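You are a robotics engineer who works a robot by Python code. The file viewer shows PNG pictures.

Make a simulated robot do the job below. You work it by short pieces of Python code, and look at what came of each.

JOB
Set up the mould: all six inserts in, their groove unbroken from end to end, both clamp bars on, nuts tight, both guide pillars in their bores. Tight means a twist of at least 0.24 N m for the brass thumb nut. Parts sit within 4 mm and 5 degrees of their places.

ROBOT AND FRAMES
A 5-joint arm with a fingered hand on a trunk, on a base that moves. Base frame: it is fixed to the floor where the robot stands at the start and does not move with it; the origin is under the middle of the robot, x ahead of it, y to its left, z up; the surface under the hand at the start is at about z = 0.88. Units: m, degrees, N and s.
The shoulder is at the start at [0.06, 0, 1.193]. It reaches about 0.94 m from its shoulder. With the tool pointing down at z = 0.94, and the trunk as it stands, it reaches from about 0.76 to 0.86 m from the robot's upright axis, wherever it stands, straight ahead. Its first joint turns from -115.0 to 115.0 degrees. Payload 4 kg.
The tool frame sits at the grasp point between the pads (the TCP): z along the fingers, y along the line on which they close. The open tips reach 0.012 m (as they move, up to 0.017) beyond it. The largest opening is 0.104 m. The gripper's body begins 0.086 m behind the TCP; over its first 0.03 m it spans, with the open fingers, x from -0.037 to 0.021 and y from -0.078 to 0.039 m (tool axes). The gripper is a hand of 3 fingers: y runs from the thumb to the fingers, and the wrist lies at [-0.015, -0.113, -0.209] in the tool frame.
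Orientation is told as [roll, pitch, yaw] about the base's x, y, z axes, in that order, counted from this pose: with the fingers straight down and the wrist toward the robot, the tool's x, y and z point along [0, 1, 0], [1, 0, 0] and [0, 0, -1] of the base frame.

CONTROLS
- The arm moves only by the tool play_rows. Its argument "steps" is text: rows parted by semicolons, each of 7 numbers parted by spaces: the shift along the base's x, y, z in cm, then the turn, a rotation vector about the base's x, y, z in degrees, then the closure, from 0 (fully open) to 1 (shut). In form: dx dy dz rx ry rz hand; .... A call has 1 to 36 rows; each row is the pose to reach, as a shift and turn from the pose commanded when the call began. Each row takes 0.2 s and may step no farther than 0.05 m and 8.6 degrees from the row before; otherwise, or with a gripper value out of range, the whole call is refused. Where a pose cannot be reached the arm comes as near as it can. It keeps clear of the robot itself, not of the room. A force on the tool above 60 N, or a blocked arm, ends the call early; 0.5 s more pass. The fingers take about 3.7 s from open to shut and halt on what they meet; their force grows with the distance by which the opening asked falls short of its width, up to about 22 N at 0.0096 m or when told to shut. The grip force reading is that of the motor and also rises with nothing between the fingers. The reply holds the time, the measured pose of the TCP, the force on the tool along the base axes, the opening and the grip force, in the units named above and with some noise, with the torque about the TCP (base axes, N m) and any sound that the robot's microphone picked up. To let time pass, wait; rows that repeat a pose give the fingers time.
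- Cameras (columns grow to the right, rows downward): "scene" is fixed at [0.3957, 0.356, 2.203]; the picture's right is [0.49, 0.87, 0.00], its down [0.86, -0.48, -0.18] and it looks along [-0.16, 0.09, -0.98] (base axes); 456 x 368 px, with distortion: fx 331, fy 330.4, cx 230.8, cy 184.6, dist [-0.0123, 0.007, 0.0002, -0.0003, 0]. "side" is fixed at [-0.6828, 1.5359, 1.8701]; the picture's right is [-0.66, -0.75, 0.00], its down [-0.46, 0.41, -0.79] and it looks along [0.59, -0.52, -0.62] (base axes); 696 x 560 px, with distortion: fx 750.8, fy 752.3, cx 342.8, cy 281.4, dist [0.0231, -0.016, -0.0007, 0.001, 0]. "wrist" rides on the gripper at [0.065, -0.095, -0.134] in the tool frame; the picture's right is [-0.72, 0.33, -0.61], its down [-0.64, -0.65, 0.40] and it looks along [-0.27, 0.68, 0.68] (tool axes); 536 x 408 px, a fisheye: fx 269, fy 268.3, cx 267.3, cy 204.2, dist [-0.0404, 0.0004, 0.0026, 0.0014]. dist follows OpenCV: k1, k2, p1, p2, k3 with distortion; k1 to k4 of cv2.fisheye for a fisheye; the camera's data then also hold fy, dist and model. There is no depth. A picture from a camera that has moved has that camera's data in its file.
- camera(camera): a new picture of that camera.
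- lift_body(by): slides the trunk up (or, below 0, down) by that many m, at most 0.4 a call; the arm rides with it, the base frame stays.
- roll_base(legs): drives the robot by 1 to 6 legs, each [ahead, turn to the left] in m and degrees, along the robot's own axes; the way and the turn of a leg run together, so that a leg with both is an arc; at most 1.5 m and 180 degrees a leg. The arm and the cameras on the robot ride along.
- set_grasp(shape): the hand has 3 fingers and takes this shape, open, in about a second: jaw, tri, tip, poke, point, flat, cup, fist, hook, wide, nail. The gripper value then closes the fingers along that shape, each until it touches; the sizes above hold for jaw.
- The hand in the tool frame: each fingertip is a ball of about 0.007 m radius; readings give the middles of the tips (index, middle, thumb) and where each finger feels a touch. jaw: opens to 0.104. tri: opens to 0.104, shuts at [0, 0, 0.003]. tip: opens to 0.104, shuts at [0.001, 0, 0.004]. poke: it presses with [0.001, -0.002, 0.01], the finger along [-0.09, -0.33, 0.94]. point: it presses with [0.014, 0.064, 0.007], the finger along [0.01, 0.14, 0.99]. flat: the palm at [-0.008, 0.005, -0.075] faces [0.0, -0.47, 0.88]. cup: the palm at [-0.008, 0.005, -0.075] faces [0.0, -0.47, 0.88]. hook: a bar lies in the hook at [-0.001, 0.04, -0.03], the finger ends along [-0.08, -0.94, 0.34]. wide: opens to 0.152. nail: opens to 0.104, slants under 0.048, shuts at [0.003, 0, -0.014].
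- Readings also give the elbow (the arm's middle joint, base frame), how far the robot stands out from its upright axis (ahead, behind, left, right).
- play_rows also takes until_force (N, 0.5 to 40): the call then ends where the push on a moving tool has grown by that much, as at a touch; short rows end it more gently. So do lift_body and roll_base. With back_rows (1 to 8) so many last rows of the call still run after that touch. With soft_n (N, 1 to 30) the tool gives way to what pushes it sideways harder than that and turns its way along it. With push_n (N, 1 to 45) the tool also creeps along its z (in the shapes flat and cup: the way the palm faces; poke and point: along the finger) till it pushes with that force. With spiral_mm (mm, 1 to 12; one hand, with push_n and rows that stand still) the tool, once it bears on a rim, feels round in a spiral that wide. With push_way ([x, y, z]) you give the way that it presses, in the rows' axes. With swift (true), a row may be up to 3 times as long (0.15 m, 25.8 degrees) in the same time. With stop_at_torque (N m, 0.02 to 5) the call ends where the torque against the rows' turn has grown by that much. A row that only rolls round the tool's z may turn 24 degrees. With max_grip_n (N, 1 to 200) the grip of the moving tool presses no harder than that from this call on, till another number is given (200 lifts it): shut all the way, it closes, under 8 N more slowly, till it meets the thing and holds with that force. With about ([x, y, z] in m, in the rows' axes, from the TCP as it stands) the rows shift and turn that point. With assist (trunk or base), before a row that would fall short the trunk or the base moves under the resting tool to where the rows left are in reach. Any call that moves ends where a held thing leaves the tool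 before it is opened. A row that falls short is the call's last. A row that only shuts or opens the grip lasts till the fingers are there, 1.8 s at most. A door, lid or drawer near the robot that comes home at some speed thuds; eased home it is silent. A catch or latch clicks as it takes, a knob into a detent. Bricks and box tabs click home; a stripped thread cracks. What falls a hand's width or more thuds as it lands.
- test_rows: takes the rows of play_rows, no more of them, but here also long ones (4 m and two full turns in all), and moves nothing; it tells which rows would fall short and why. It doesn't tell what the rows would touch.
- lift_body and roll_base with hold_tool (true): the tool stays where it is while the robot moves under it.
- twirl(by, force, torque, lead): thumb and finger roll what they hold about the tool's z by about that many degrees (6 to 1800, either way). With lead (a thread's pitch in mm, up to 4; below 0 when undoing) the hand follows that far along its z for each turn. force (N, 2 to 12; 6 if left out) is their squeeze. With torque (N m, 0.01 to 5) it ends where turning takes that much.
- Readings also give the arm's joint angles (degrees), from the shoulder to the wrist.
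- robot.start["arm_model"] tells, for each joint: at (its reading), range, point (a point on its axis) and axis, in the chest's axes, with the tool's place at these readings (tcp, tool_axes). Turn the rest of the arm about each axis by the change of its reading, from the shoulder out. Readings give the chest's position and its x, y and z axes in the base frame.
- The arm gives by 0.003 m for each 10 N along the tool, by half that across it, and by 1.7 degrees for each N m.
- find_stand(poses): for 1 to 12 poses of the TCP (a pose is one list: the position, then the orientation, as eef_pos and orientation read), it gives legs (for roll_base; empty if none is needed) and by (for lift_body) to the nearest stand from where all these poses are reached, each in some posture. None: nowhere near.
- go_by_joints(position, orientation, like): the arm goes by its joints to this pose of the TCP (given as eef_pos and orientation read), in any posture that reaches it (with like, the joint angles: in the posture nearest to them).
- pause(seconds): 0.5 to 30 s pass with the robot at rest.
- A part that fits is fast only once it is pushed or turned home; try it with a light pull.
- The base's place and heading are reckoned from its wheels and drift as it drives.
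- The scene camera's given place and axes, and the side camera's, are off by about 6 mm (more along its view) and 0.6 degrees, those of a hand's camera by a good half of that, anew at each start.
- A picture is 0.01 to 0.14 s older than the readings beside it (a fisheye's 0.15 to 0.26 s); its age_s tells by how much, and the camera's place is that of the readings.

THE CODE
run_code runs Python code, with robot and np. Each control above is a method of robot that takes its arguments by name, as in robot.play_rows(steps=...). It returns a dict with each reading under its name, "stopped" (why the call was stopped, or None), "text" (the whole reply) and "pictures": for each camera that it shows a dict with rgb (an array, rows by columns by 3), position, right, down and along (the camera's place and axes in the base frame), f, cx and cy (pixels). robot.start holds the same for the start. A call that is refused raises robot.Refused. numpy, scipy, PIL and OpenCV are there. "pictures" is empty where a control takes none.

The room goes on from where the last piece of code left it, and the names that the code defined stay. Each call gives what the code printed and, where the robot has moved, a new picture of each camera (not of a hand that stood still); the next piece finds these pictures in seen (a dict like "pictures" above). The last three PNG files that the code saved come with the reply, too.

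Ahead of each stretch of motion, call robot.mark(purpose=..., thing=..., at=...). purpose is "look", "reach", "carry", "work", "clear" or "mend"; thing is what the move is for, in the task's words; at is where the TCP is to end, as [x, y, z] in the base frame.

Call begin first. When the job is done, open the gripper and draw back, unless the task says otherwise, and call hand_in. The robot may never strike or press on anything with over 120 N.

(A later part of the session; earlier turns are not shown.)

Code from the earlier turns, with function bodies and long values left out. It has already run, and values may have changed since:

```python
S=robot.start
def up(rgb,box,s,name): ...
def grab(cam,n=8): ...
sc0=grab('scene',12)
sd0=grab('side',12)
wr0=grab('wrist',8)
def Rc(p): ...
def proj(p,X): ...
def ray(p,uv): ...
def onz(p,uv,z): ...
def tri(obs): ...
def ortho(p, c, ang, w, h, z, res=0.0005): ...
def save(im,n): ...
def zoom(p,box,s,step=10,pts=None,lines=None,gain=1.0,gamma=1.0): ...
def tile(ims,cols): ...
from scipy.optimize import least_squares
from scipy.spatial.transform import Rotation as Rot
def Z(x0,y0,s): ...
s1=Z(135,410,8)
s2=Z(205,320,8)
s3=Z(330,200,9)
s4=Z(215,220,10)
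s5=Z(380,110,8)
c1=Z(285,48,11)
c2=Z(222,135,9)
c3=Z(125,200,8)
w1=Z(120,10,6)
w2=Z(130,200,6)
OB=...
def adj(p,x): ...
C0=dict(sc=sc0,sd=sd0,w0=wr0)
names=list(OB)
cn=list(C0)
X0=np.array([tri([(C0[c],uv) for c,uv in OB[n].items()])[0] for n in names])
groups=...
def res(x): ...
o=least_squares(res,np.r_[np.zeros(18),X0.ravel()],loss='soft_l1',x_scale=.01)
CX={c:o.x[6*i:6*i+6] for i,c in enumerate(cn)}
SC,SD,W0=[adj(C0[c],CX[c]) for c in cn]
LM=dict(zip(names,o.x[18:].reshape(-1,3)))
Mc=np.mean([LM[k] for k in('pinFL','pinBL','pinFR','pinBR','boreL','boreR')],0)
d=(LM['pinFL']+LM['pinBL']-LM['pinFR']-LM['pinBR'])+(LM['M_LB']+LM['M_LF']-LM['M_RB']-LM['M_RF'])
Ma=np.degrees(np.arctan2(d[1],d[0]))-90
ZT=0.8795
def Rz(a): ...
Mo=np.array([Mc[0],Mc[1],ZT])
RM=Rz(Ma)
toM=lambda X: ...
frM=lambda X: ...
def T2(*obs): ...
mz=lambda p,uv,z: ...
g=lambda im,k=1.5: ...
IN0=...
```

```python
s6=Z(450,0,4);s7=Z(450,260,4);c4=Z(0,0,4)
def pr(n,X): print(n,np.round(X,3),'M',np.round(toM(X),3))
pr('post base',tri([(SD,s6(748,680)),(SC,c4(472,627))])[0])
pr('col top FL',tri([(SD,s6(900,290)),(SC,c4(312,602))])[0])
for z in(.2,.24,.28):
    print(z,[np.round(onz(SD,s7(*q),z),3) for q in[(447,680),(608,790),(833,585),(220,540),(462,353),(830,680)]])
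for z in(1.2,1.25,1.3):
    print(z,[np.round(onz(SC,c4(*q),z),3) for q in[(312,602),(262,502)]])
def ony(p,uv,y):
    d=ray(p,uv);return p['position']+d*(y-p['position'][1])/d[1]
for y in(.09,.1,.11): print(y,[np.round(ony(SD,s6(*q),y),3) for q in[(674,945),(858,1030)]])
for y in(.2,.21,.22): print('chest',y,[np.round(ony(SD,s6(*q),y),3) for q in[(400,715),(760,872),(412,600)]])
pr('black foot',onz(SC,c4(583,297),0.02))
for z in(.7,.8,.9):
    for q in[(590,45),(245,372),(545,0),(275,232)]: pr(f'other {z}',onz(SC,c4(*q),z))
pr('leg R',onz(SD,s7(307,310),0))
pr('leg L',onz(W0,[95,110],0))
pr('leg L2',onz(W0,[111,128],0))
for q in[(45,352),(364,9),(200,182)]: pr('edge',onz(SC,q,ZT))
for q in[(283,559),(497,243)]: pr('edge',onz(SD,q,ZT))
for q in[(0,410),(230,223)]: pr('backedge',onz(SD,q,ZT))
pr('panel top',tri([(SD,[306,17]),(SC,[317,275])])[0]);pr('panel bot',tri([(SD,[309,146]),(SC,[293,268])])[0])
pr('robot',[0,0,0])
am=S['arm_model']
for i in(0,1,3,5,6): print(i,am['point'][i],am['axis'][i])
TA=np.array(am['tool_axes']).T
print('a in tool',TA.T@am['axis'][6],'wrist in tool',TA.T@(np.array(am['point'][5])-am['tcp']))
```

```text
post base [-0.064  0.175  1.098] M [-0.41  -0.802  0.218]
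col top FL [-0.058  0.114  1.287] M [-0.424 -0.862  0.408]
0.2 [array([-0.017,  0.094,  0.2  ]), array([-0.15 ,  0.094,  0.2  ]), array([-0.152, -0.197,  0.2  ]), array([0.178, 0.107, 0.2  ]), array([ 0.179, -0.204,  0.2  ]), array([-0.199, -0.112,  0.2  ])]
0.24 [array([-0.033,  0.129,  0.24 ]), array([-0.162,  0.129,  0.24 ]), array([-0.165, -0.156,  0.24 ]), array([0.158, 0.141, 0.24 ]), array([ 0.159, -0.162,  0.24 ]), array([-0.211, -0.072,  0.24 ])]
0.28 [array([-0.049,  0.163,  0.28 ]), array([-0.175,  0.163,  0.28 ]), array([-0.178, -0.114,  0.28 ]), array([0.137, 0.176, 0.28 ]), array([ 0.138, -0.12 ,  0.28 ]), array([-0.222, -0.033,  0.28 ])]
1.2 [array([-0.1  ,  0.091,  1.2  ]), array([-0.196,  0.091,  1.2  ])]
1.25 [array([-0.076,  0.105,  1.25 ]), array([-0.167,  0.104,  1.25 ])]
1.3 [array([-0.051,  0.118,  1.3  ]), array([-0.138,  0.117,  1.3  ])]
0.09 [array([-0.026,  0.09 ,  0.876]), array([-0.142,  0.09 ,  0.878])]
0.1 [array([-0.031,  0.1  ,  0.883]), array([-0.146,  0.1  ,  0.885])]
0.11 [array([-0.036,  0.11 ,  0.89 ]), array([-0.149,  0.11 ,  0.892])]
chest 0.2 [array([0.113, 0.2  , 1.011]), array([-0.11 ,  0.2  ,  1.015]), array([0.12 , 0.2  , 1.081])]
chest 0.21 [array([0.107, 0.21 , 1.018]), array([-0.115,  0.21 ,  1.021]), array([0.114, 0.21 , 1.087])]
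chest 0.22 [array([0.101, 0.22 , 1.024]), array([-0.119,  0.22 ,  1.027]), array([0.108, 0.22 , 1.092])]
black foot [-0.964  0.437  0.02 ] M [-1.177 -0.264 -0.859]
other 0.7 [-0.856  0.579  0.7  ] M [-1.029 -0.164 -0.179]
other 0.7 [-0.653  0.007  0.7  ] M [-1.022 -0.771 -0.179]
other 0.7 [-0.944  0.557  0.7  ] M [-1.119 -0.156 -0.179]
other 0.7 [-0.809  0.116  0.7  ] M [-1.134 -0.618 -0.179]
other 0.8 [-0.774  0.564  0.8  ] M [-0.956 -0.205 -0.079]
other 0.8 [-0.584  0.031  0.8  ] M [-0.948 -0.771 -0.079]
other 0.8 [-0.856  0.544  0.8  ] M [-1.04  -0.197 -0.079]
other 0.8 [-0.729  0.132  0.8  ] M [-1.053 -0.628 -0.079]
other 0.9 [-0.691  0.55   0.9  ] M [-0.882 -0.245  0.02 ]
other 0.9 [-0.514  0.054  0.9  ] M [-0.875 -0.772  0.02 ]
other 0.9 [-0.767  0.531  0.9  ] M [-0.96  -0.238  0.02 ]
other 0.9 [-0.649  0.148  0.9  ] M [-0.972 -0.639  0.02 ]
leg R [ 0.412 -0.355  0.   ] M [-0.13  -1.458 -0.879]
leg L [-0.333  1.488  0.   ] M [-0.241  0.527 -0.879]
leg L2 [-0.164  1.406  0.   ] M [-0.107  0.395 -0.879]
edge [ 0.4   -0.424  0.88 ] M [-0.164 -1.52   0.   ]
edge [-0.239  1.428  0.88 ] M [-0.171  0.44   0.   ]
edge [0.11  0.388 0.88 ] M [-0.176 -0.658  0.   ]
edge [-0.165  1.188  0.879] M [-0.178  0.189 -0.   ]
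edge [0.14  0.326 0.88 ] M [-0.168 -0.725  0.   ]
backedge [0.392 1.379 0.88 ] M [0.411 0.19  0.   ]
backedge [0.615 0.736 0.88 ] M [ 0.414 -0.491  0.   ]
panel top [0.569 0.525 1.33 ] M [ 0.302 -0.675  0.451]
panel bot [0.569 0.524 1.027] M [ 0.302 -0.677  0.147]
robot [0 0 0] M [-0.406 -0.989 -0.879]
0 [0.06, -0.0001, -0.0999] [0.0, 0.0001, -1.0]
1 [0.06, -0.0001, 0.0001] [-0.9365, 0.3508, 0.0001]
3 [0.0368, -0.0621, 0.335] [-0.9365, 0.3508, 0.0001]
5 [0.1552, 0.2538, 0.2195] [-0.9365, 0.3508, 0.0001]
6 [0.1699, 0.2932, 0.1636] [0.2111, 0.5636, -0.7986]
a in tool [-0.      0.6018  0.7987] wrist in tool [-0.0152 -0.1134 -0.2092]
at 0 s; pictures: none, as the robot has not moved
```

```python
ps=[robot.camera(camera='wrist')['pictures']['wrist'] for i in range(4)]
for p in ps: print(p['position'],p['along'],p['rgb'].mean(),p['age_s'])
print(np.abs(ps[0]['rgb'].astype(float)-ps[1]['rgb']).mean())
R0=np.array([[0,1,0],[1,0,0],[0,0,-1.]])
def Rof(o): return Rot.from_euler('xyz',o,degrees=True).as_matrix()@R0
def rpy(R): return Rot.from_matrix(R@R0.T).as_euler('xyz',degrees=True)
def rv(v): return Rot.from_rotvec(np.radians(v)).as_matrix()
def vr(R): return np.degrees(Rot.from_matrix(R).as_rotvec())
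AT=np.array([0,np.sin(np.radians(37)),np.cos(np.radians(37))]);WT=np.array([-0.0152,-0.1134,-0.2092])
def Rarm(az,th,q7): return Rz(az)@rv([0,th-143,0])@R0@rv(AT*q7)
def solveaz(sh,p,th,q7):
    w=Rarm(0,th,q7)@WT;d=np.asarray(p)[:2]-np.asarray(sh)[:2]
    return np.degrees(np.arctan2(d[1],d[0])+np.arcsin(w[1]/np.linalg.norm(d)))
def ik(sh,hd,p,th,q7):
    az=solveaz(sh,p,th,q7);W=p+Rarm(az,th,q7)@WT-sh
    r=np.hypot(*W[:2]);D=np.hypot(r,W[2]);a,b=.3415,.3566
    c=(D*D-a*a-b*b)/(2*a*b)
    if abs(c)>1: return None
    e=np.arccos(c);u=np.arctan2(r,W[2])-np.arctan2(b*np.sin(e),a+b*np.cos(e))
    q2=np.degrees(u)-6.28;q4=np.degrees(e)+12.3
    return np.array([(hd-az+180)%360-180,q2,q4,th-q2-q4,q7])
sh=np.array(S['chest position'])+[.06,0,0]
print(ik(sh,0,np.array(S['eef_pos']),143,.58), vr(Rarm(69.46,143,.58)@TA.T))
def rowsfor(p0,Rr0,poses):
    return '; '.join(' '.join(f'{v:.3f}' for v in [*((p-p0)*100),*vr(R@Rr0.T),h]) for p,R,h in poses)
p0=np.array(S['eef_pos']);Rs=Rof(S['orientation'])
for az,r,z in[(90,.42,.93),(100,.42,.93),(106,.42,.93),(111,.42,.93),(105,.38,1.02),(-10,.37,.91),(-10,.33,.91)]:
    p=np.array([sh[0]+r*np.cos(np.radians(az+2)),sh[1]+r*np.sin(np.radians(az+2)),z])
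    R=Rarm(solveaz(sh,p,143,0),143,0)
    print(az,r,z,np.round(ik(sh,0,p,143,0),1),robot.test_rows(steps=rowsfor(p0,Rs,[(p,R,0)]))['text'])
```

```text
[0.0877 0.3008 1.3357] [ 0.4919  0.5424 -0.6811] 108.77698974490293 0.192
[0.0877 0.3008 1.3357] [ 0.4919  0.5424 -0.6811] 109.36224209833188 0.192
[0.0877 0.3008 1.3357] [ 0.4919  0.5424 -0.6811] 101.30483916203298 0.192
[0.0877 0.3008 1.3357] [ 0.4919  0.5424 -0.6811] 107.07209967320262 0.192
0.9359193615257048
[-69.4697 -17.3116 132.2952  28.0164   0.58  ] [-0.0058 -0.0056 -0.0019]
90 0.42 0.93 [-89.9  27.5 139.5 -23.9   0. ] every row is in reach
fingertips at the last pose, as now bent (base frame): [[0.039, 0.477, 0.927], [0.056, 0.478, 0.926], [0.045, 0.36, 0.928]]
100 0.42 0.93 [-99.9  27.5 139.5 -23.9   0. ] every row is in reach
fingertips at the last pose, as now bent (base frame): [[-0.043, 0.466, 0.927], [-0.027, 0.47, 0.926], [-0.017, 0.352, 0.928]]
106 0.42 0.93 [-105.9   27.5  139.5  -23.9    0. ] would fall short: row 1 (row 1: the arm would meet the robot's body; short by 0.03 m and 3.0 degrees; the last pose is in reach with the trunk moved by 0.1 m; with assist the robot looks for a place from which the rows are in reach)
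fingertips at the last pose, as now bent (base frame): [[-0.092, 0.453, 0.927], [-0.076, 0.459, 0.926], [-0.054, 0.342, 0.928]]
111 0.42 0.93 [-110.9   27.5  139.5  -23.9    0. ] would fall short: row 1 (row 1: the arm would meet the robot's body; short by 0.068 m and 7.0 degrees; no clear posture reaches the last pose from here; with assist the robot looks for a place from which the rows are in reach)
fingertips at the last pose, as now bent (base frame): [[-0.131, 0.438, 0.927], [-0.115, 0.445, 0.926], [-0.083, 0.331, 0.928]]
105 0.38 1.02 [-104.7    5.5  147.1   -9.5    0. ] would fall short: row 1 (row 1: joint 3 at its end (1 is at the shoulder); short by 0.073 m and 9.0 degrees; the last pose is in reach with the trunk moved by -0.05 m; with assist the robot looks for a place from which the rows are in reach)
fingertips at the last pose, as now bent (base frame): [[-0.072, 0.417, 1.017], [-0.056, 0.423, 1.016], [-0.036, 0.306, 1.018]]
-10 0.37 0.91 [ 10.4  29.  147.5 -33.5   0. ] would fall short: row 1 (row 1: joint 2 at its end (1 is at the shoulder); short by 0.554 m and 78.0 degrees; the last pose is in reach with the trunk moved by 0.05 m; with assist the robot looks for a place from which the rows are in reach)
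fingertips at the last pose, as now bent (base frame): [[0.484, -0.057, 0.907], [0.482, -0.074, 0.906], [0.368, -0.042, 0.908]]
-10 0.33 0.91 [ 10.6  27.9 154.2 -39.1   0. ] would fall short: row 1 (row 1: joint 2 at its end (1 is at the shoulder); short by 0.538 m and 78.0 degrees; the last pose is in reach with the trunk moved by 0.1 m; with assist the robot looks for a place from which the rows are in reach)
fingertips at the last pose, as now bent (base frame): [[0.445, -0.051, 0.907], [0.443, -0.068, 0.906], [0.329, -0.036, 0.908]]
at 0 s; pictures: scene, wrist, side
```

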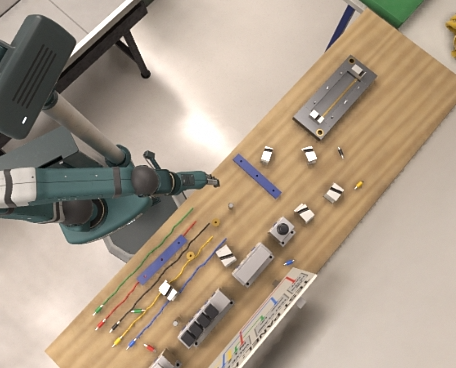

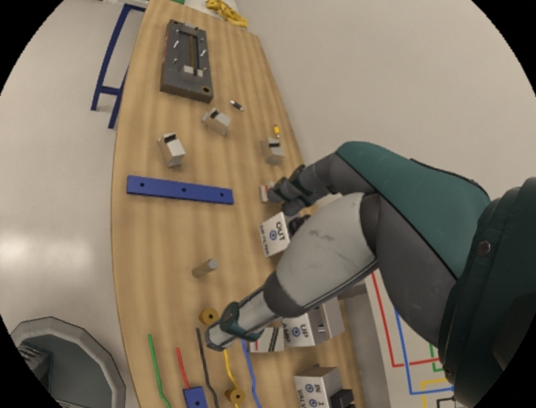

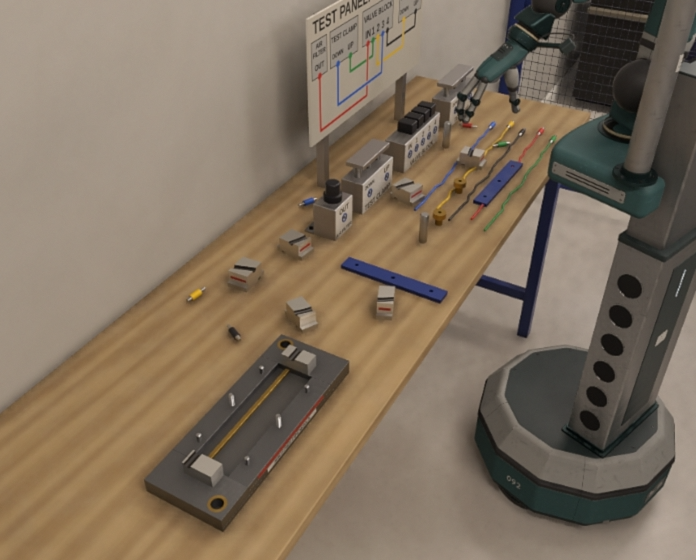

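```python
class St: pass
G=St();G.r={k:v for k,v in S.items() if k!='pictures'};G.cmd=(np.array(S['eef_pos']),Rof(S['orientation']));G.h=0.0
G.log=[];G.pics={}
G.sh=np.array([0.06,0,1.1925]);G.hd=0.0
# odometry frame -> mould frame:  XM = Rz(G.a) XO + G.t
G.a=-Ma;G.t=-Rz(-Ma)@Mo
o2m=lambda X:np.asarray(X)@Rz(G.a).T+G.t
m2o=lambda X:(np.asarray(X)-G.t)@Rz(G.a)
def angs(R,az0=None):
    a=R@AT;az=np.degrees(np.arctan2(a[1],a[0]));th=np.degrees(np.arccos(a[2]))
    if az0 is not None and abs((az-az0+180)%360-180)>90: az+=180;th=360-th
    q7=vr(Rarm(az,th,0).T@R)@AT
    return az,th,q7
def take(r,show=True,base=False):
    G.r={k:v for k,v in r.items() if k!='pictures'};G.log.append(G.r);G.lastpics=r.get('pictures')
    ax=np.array(r['chest axes']);sh=np.array(r['chest position'])+.06*ax[0]
    if base or abs(sh[2]-G.sh[2])>.004: G.shs=[]
    G.shs=getattr(G,'shs',[])+[sh];G.sh=np.mean(G.shs,0);G.hd=np.degrees(np.arctan2(ax[0][1],ax[0][0]))
    if show:
        print('t',r['time'],'stop',r['stopped'],'| M',np.round(o2m(r['eef_pos'])*1000,1),'rpyM',np.round(rpy(Rz(G.a)@Rof(r['orientation'])),1),'F',np.round(Rz(G.a)@r['force'],1),'T',np.round(Rz(G.a)@r['ft_torque'],2),'w',r['gripper_width'],'gf',r['grasp_force'],'q',r['joint angles'])
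        known=set(S)|{'text'}
        ex={k:v for k,v in r.items() if k not in known}
        if ex: print('   ',ex)
    return r
def meas(): return np.array(G.r['eef_pos']),Rof(G.r['orientation'])
def cur():
    p,R=G.cmd;d=p-G.sh;az,th,q7=angs(R,np.degrees(np.arctan2(d[1],d[0])));return p,th,q7
def pose(p,th,q7): return p,Rarm(solveaz(G.sh,p,th,q7),th,q7)
def path(wps,v=.035,w=6.,cyl=False,blend=0.0,ease=True,n=None):
    # wps: (p odom, th, q7, hand); smooth rows through them
    p,th,q7=cur();K=[np.r_[p,th,q7,G.h]]+[np.r_[a,b,c,d] for a,b,c,d in wps];K=np.array(K,float)
    if cyl:
        d=K[:,:2]-G.sh[:2];a=(np.arctan2(d[:,1],d[:,0])-np.radians(G.hd)+np.pi)%(2*np.pi)-np.pi+np.radians(G.hd);K[:,0],K[:,1]=np.hypot(d[:,0],d[:,1]),a
    def un(k):
        k=k.copy()
        if cyl: k[:2]=G.sh[:2]+k[0]*np.array([np.cos(k[1]),np.sin(k[1])])
        return (*pose(k[:3],k[3],k[4]),float(np.clip(k[5],0,1)))
    D=[K[0]]
    for i in range(1,len(K)):
        if i<len(K)-1 and blend>0:
            l0=np.linalg.norm(un(K[i])[0]-un(K[i-1])[0]);l1=np.linalg.norm(un(K[i])[0]-un(K[i+1])[0])
            A=K[i]+(K[i-1]-K[i])*min(.5,blend/max(l0,1e-6));B=K[i]+(K[i+1]-K[i])*min(.5,blend/max(l1,1e-6));s=D[-1]
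            D+=[s+(A-s)*t for t in np.linspace(0,1,21)[1:]]+[(1-t)**2*A+2*t*(1-t)*K[i]+t*t*B for t in np.linspace(0,1,11)[1:]]
        else:
            s=D[-1];D+=[s+(K[i]-s)*t for t in np.linspace(0,1,21)[1:]]
    D=np.array(D);U=[un(k) for k in D]
    c=np.r_[0,np.cumsum([max(np.linalg.norm(b[0]-a[0])/v,np.linalg.norm(vr(b[1]@a[1].T))/w,abs(b[2]-a[2])/.054,1e-6) for a,b in zip(U,U[1:])])]
    if n is None: n=max(1,int(np.ceil(c[-1]+(2 if ease and c[-1]>1 else 0))))
    sp=np.minimum(np.minimum(np.arange(1,n+1),np.arange(n,0,-1)),3) if ease else np.ones(n)
    s=np.cumsum(sp)/sp.sum()*c[-1]
    return [un(np.array([np.interp(x,c,D[:,j]) for j in range(6)])) for x in s]
def play(poses,show=True,**kw):
    r=robot.play_rows(steps=rowsfor(*G.cmd,poses),**kw);take(r,show)
    G.h=poses[-1][2]
    if r['stopped'] or any(k in kw for k in('push_n','soft_n')): G.cmd=meas()
    else:
        G.cmd=poses[-1][:2]
        if show: print('    meas-cmd mm',np.round((meas()[0]-G.cmd[0])*1000,1),'deg',np.round(vr(meas()[1]@G.cmd[1].T),2))
    return r
def test(poses): 
    t=robot.test_rows(steps=rowsfor(*G.cmd,poses))['text'].split('\n')[0];print(len(poses),'rows:',t);return t.startswith('every')
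def mark(purpose,thing,pM): robot.mark(purpose=purpose,thing=thing,at=[round(float(x),4) for x in m2o(pM)])
hand=lambda w:float(np.clip(1-w/.104,0,1))
pM=np.array([0.02,-0.958,0.13])
ps=path([(m2o(pM),143,0,hand(.074))],cyl=True)
if test(ps):
    mark('reach','insert F (right-most of the groove)',pM)
    r=play(ps);print(r['text'])
```

```text
13 rows: would fall short: row 11, 12, 13 (row 11: joint 3 at its end (1 is at the shoulder); short by 0.033 m and 4.0 degrees; the last pose is in reach with the trunk moved by -0.1 m; with assist the robot looks for a place from which the rows are in reach)
at 0 s; pictures: scene, wrist, side
```

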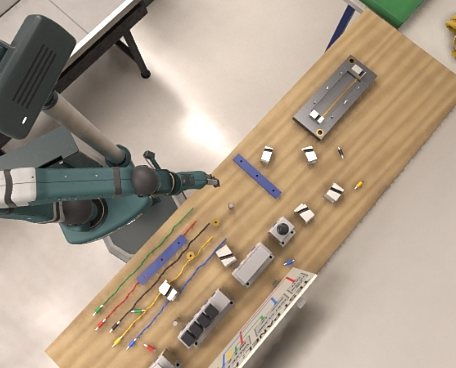

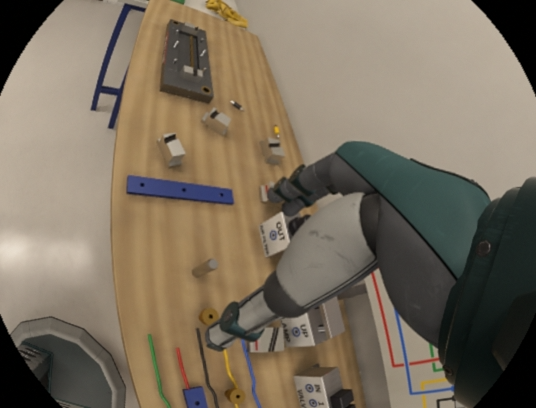

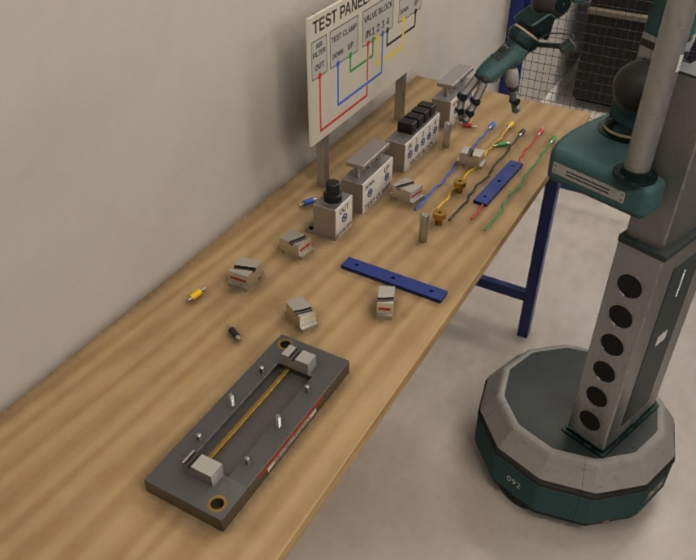

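```python
pM=np.array([0.048,-0.958,0.15])
ps=path([(m2o(pM),143,0,hand(.074))],cyl=True)
if test(ps):
    mark('reach','insert F (right-most of the groove)',pM)
    r=play(ps);print(r['text'])
```

```text
13 rows: every row is in reach
t 3.2 stop None | M [  46.7 -959.7  149.7] rpyM [-0.1 -0.3  4.9] F [-0.4  0.7  0.4] T [-0.03  0.01 -0.01] w 0.0754 gf 0.0 q [-23.7, 6.1, 0.0, 143.8, 0.0, -7.1, -0.2]
    {"joints allow a turn about the tool's z of": [0.0, 0.0]}
    meas-cmd mm [-0.7 -2.  -0.3] deg [ 0.03 -0.31 -0.17]
time: 3.2
eef_pos: [0.4188, 0.1737, 1.0292]
orientation: [-0.1, -0.3, 23.7]
force: [-0.6, 0.5, 0.4]
ft_torque: [-0.03, 0.0, -0.01]
gripper_width: 0.0754
grasp_force: 0.0
shape: jaw
fingertips: [[0.0058, 0.0427, 0.005], [-0.011, 0.044, 0.0042], [-0.0004, -0.0448, 0.003]]
joint angles: [-23.7, 6.1, 0.0, 143.8, 0.0, -7.1, -0.2]
elbow: [0.1255, 0.028, 1.5248]
joints allow a turn about the tool's z of: [0.0, 0.0]
trunk travel left (down, up): [-0.706, 0.284]
robot x, y, heading: [-0.0005, 0.001, 0.1]
stands out: [0.491, 0.286, 0.326, 0.326]
chest position: [0.0006, 0.0002, 1.1923]
chest axes: [[1.0, 0.0, 0.0], [0.0, 1.0, -0.0001], [0.0, 0.0001, 1.0]]
at 3 s; pictures: scene, wrist, side
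```

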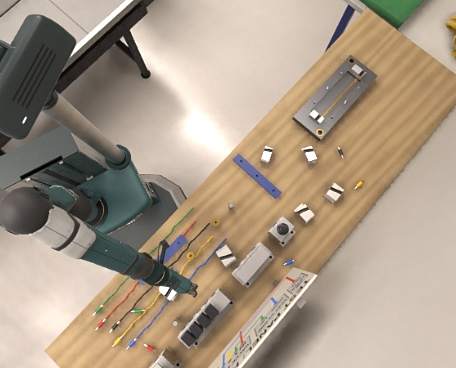

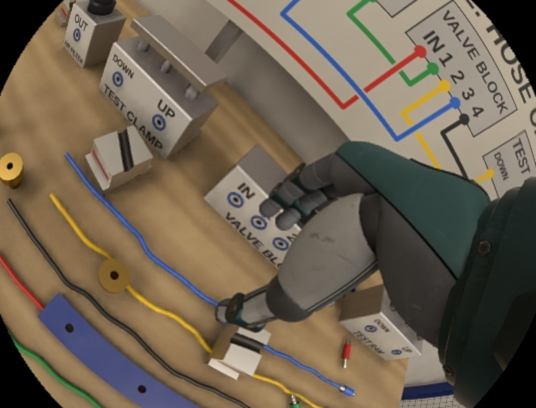

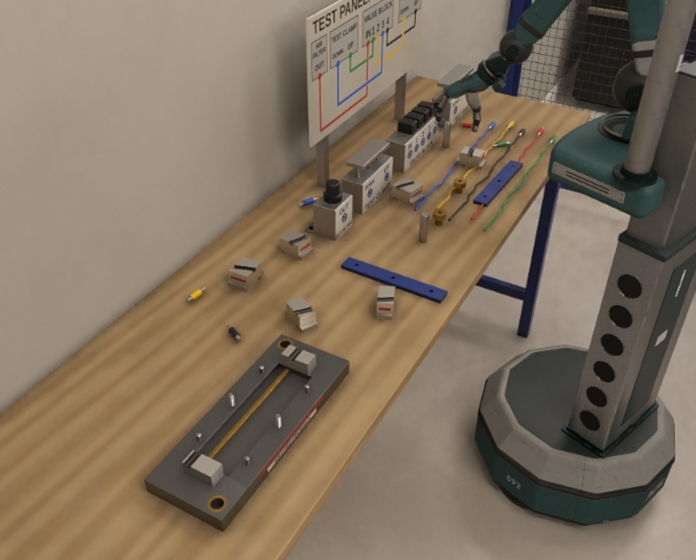

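```python
def shot(name,cam='wrist',n=2):
    q=grab(cam,n);q['r']=dict(G.r);q['oa']=G.a;q['ot']=G.t.copy();q['cmd']=G.cmd;G.pics[name]=q;return q
wr0['r']=S;G.pics['w0']=wr0
wr1=shot('w1')
for q in(wr0,wr1):
    p,R=np.array(q['r']['eef_pos']),Rof(q['r']['orientation'])
    print((q['position']-p)@R*1000,(Rc(q)@R).ravel())
print(seen['wrist']['position'],wr1['position'],G.lastpics.keys())
pts=[proj(wr1,LM[n]) for n in names]
save(zoom(wr1,(0,0,300,220),4,step=20,pts=pts,gain=1.3),'a.png')
save(zoom(wr1,(0,188,300,408),4,step=20,pts=pts,gain=1.3),'b.png')
s=shot('s1','side',3);tp=meas()[0]+np.array(G.r['fingertips'])@meas()[1].T
save(zoom(s,(410,20,560,150),8,step=20,pts=proj(SD,tp),gain=1.8),'c.png')
```

```text
[  64.1737  -94.937  -132.9768] [-0.7209  0.3268 -0.6112 -0.6394 -0.6537  0.4048 -0.2672  0.6827  0.6802]
[  65.2032  -95.628  -132.9165] [-0.7177  0.3295 -0.6134 -0.6431 -0.6514  0.4026 -0.2669  0.6835  0.6794]
[0.3043 0.1949 1.1615] [0.3043 0.1949 1.1615] dict_keys([])
at 3 s; pictures: a.png, b.png, c.png
```

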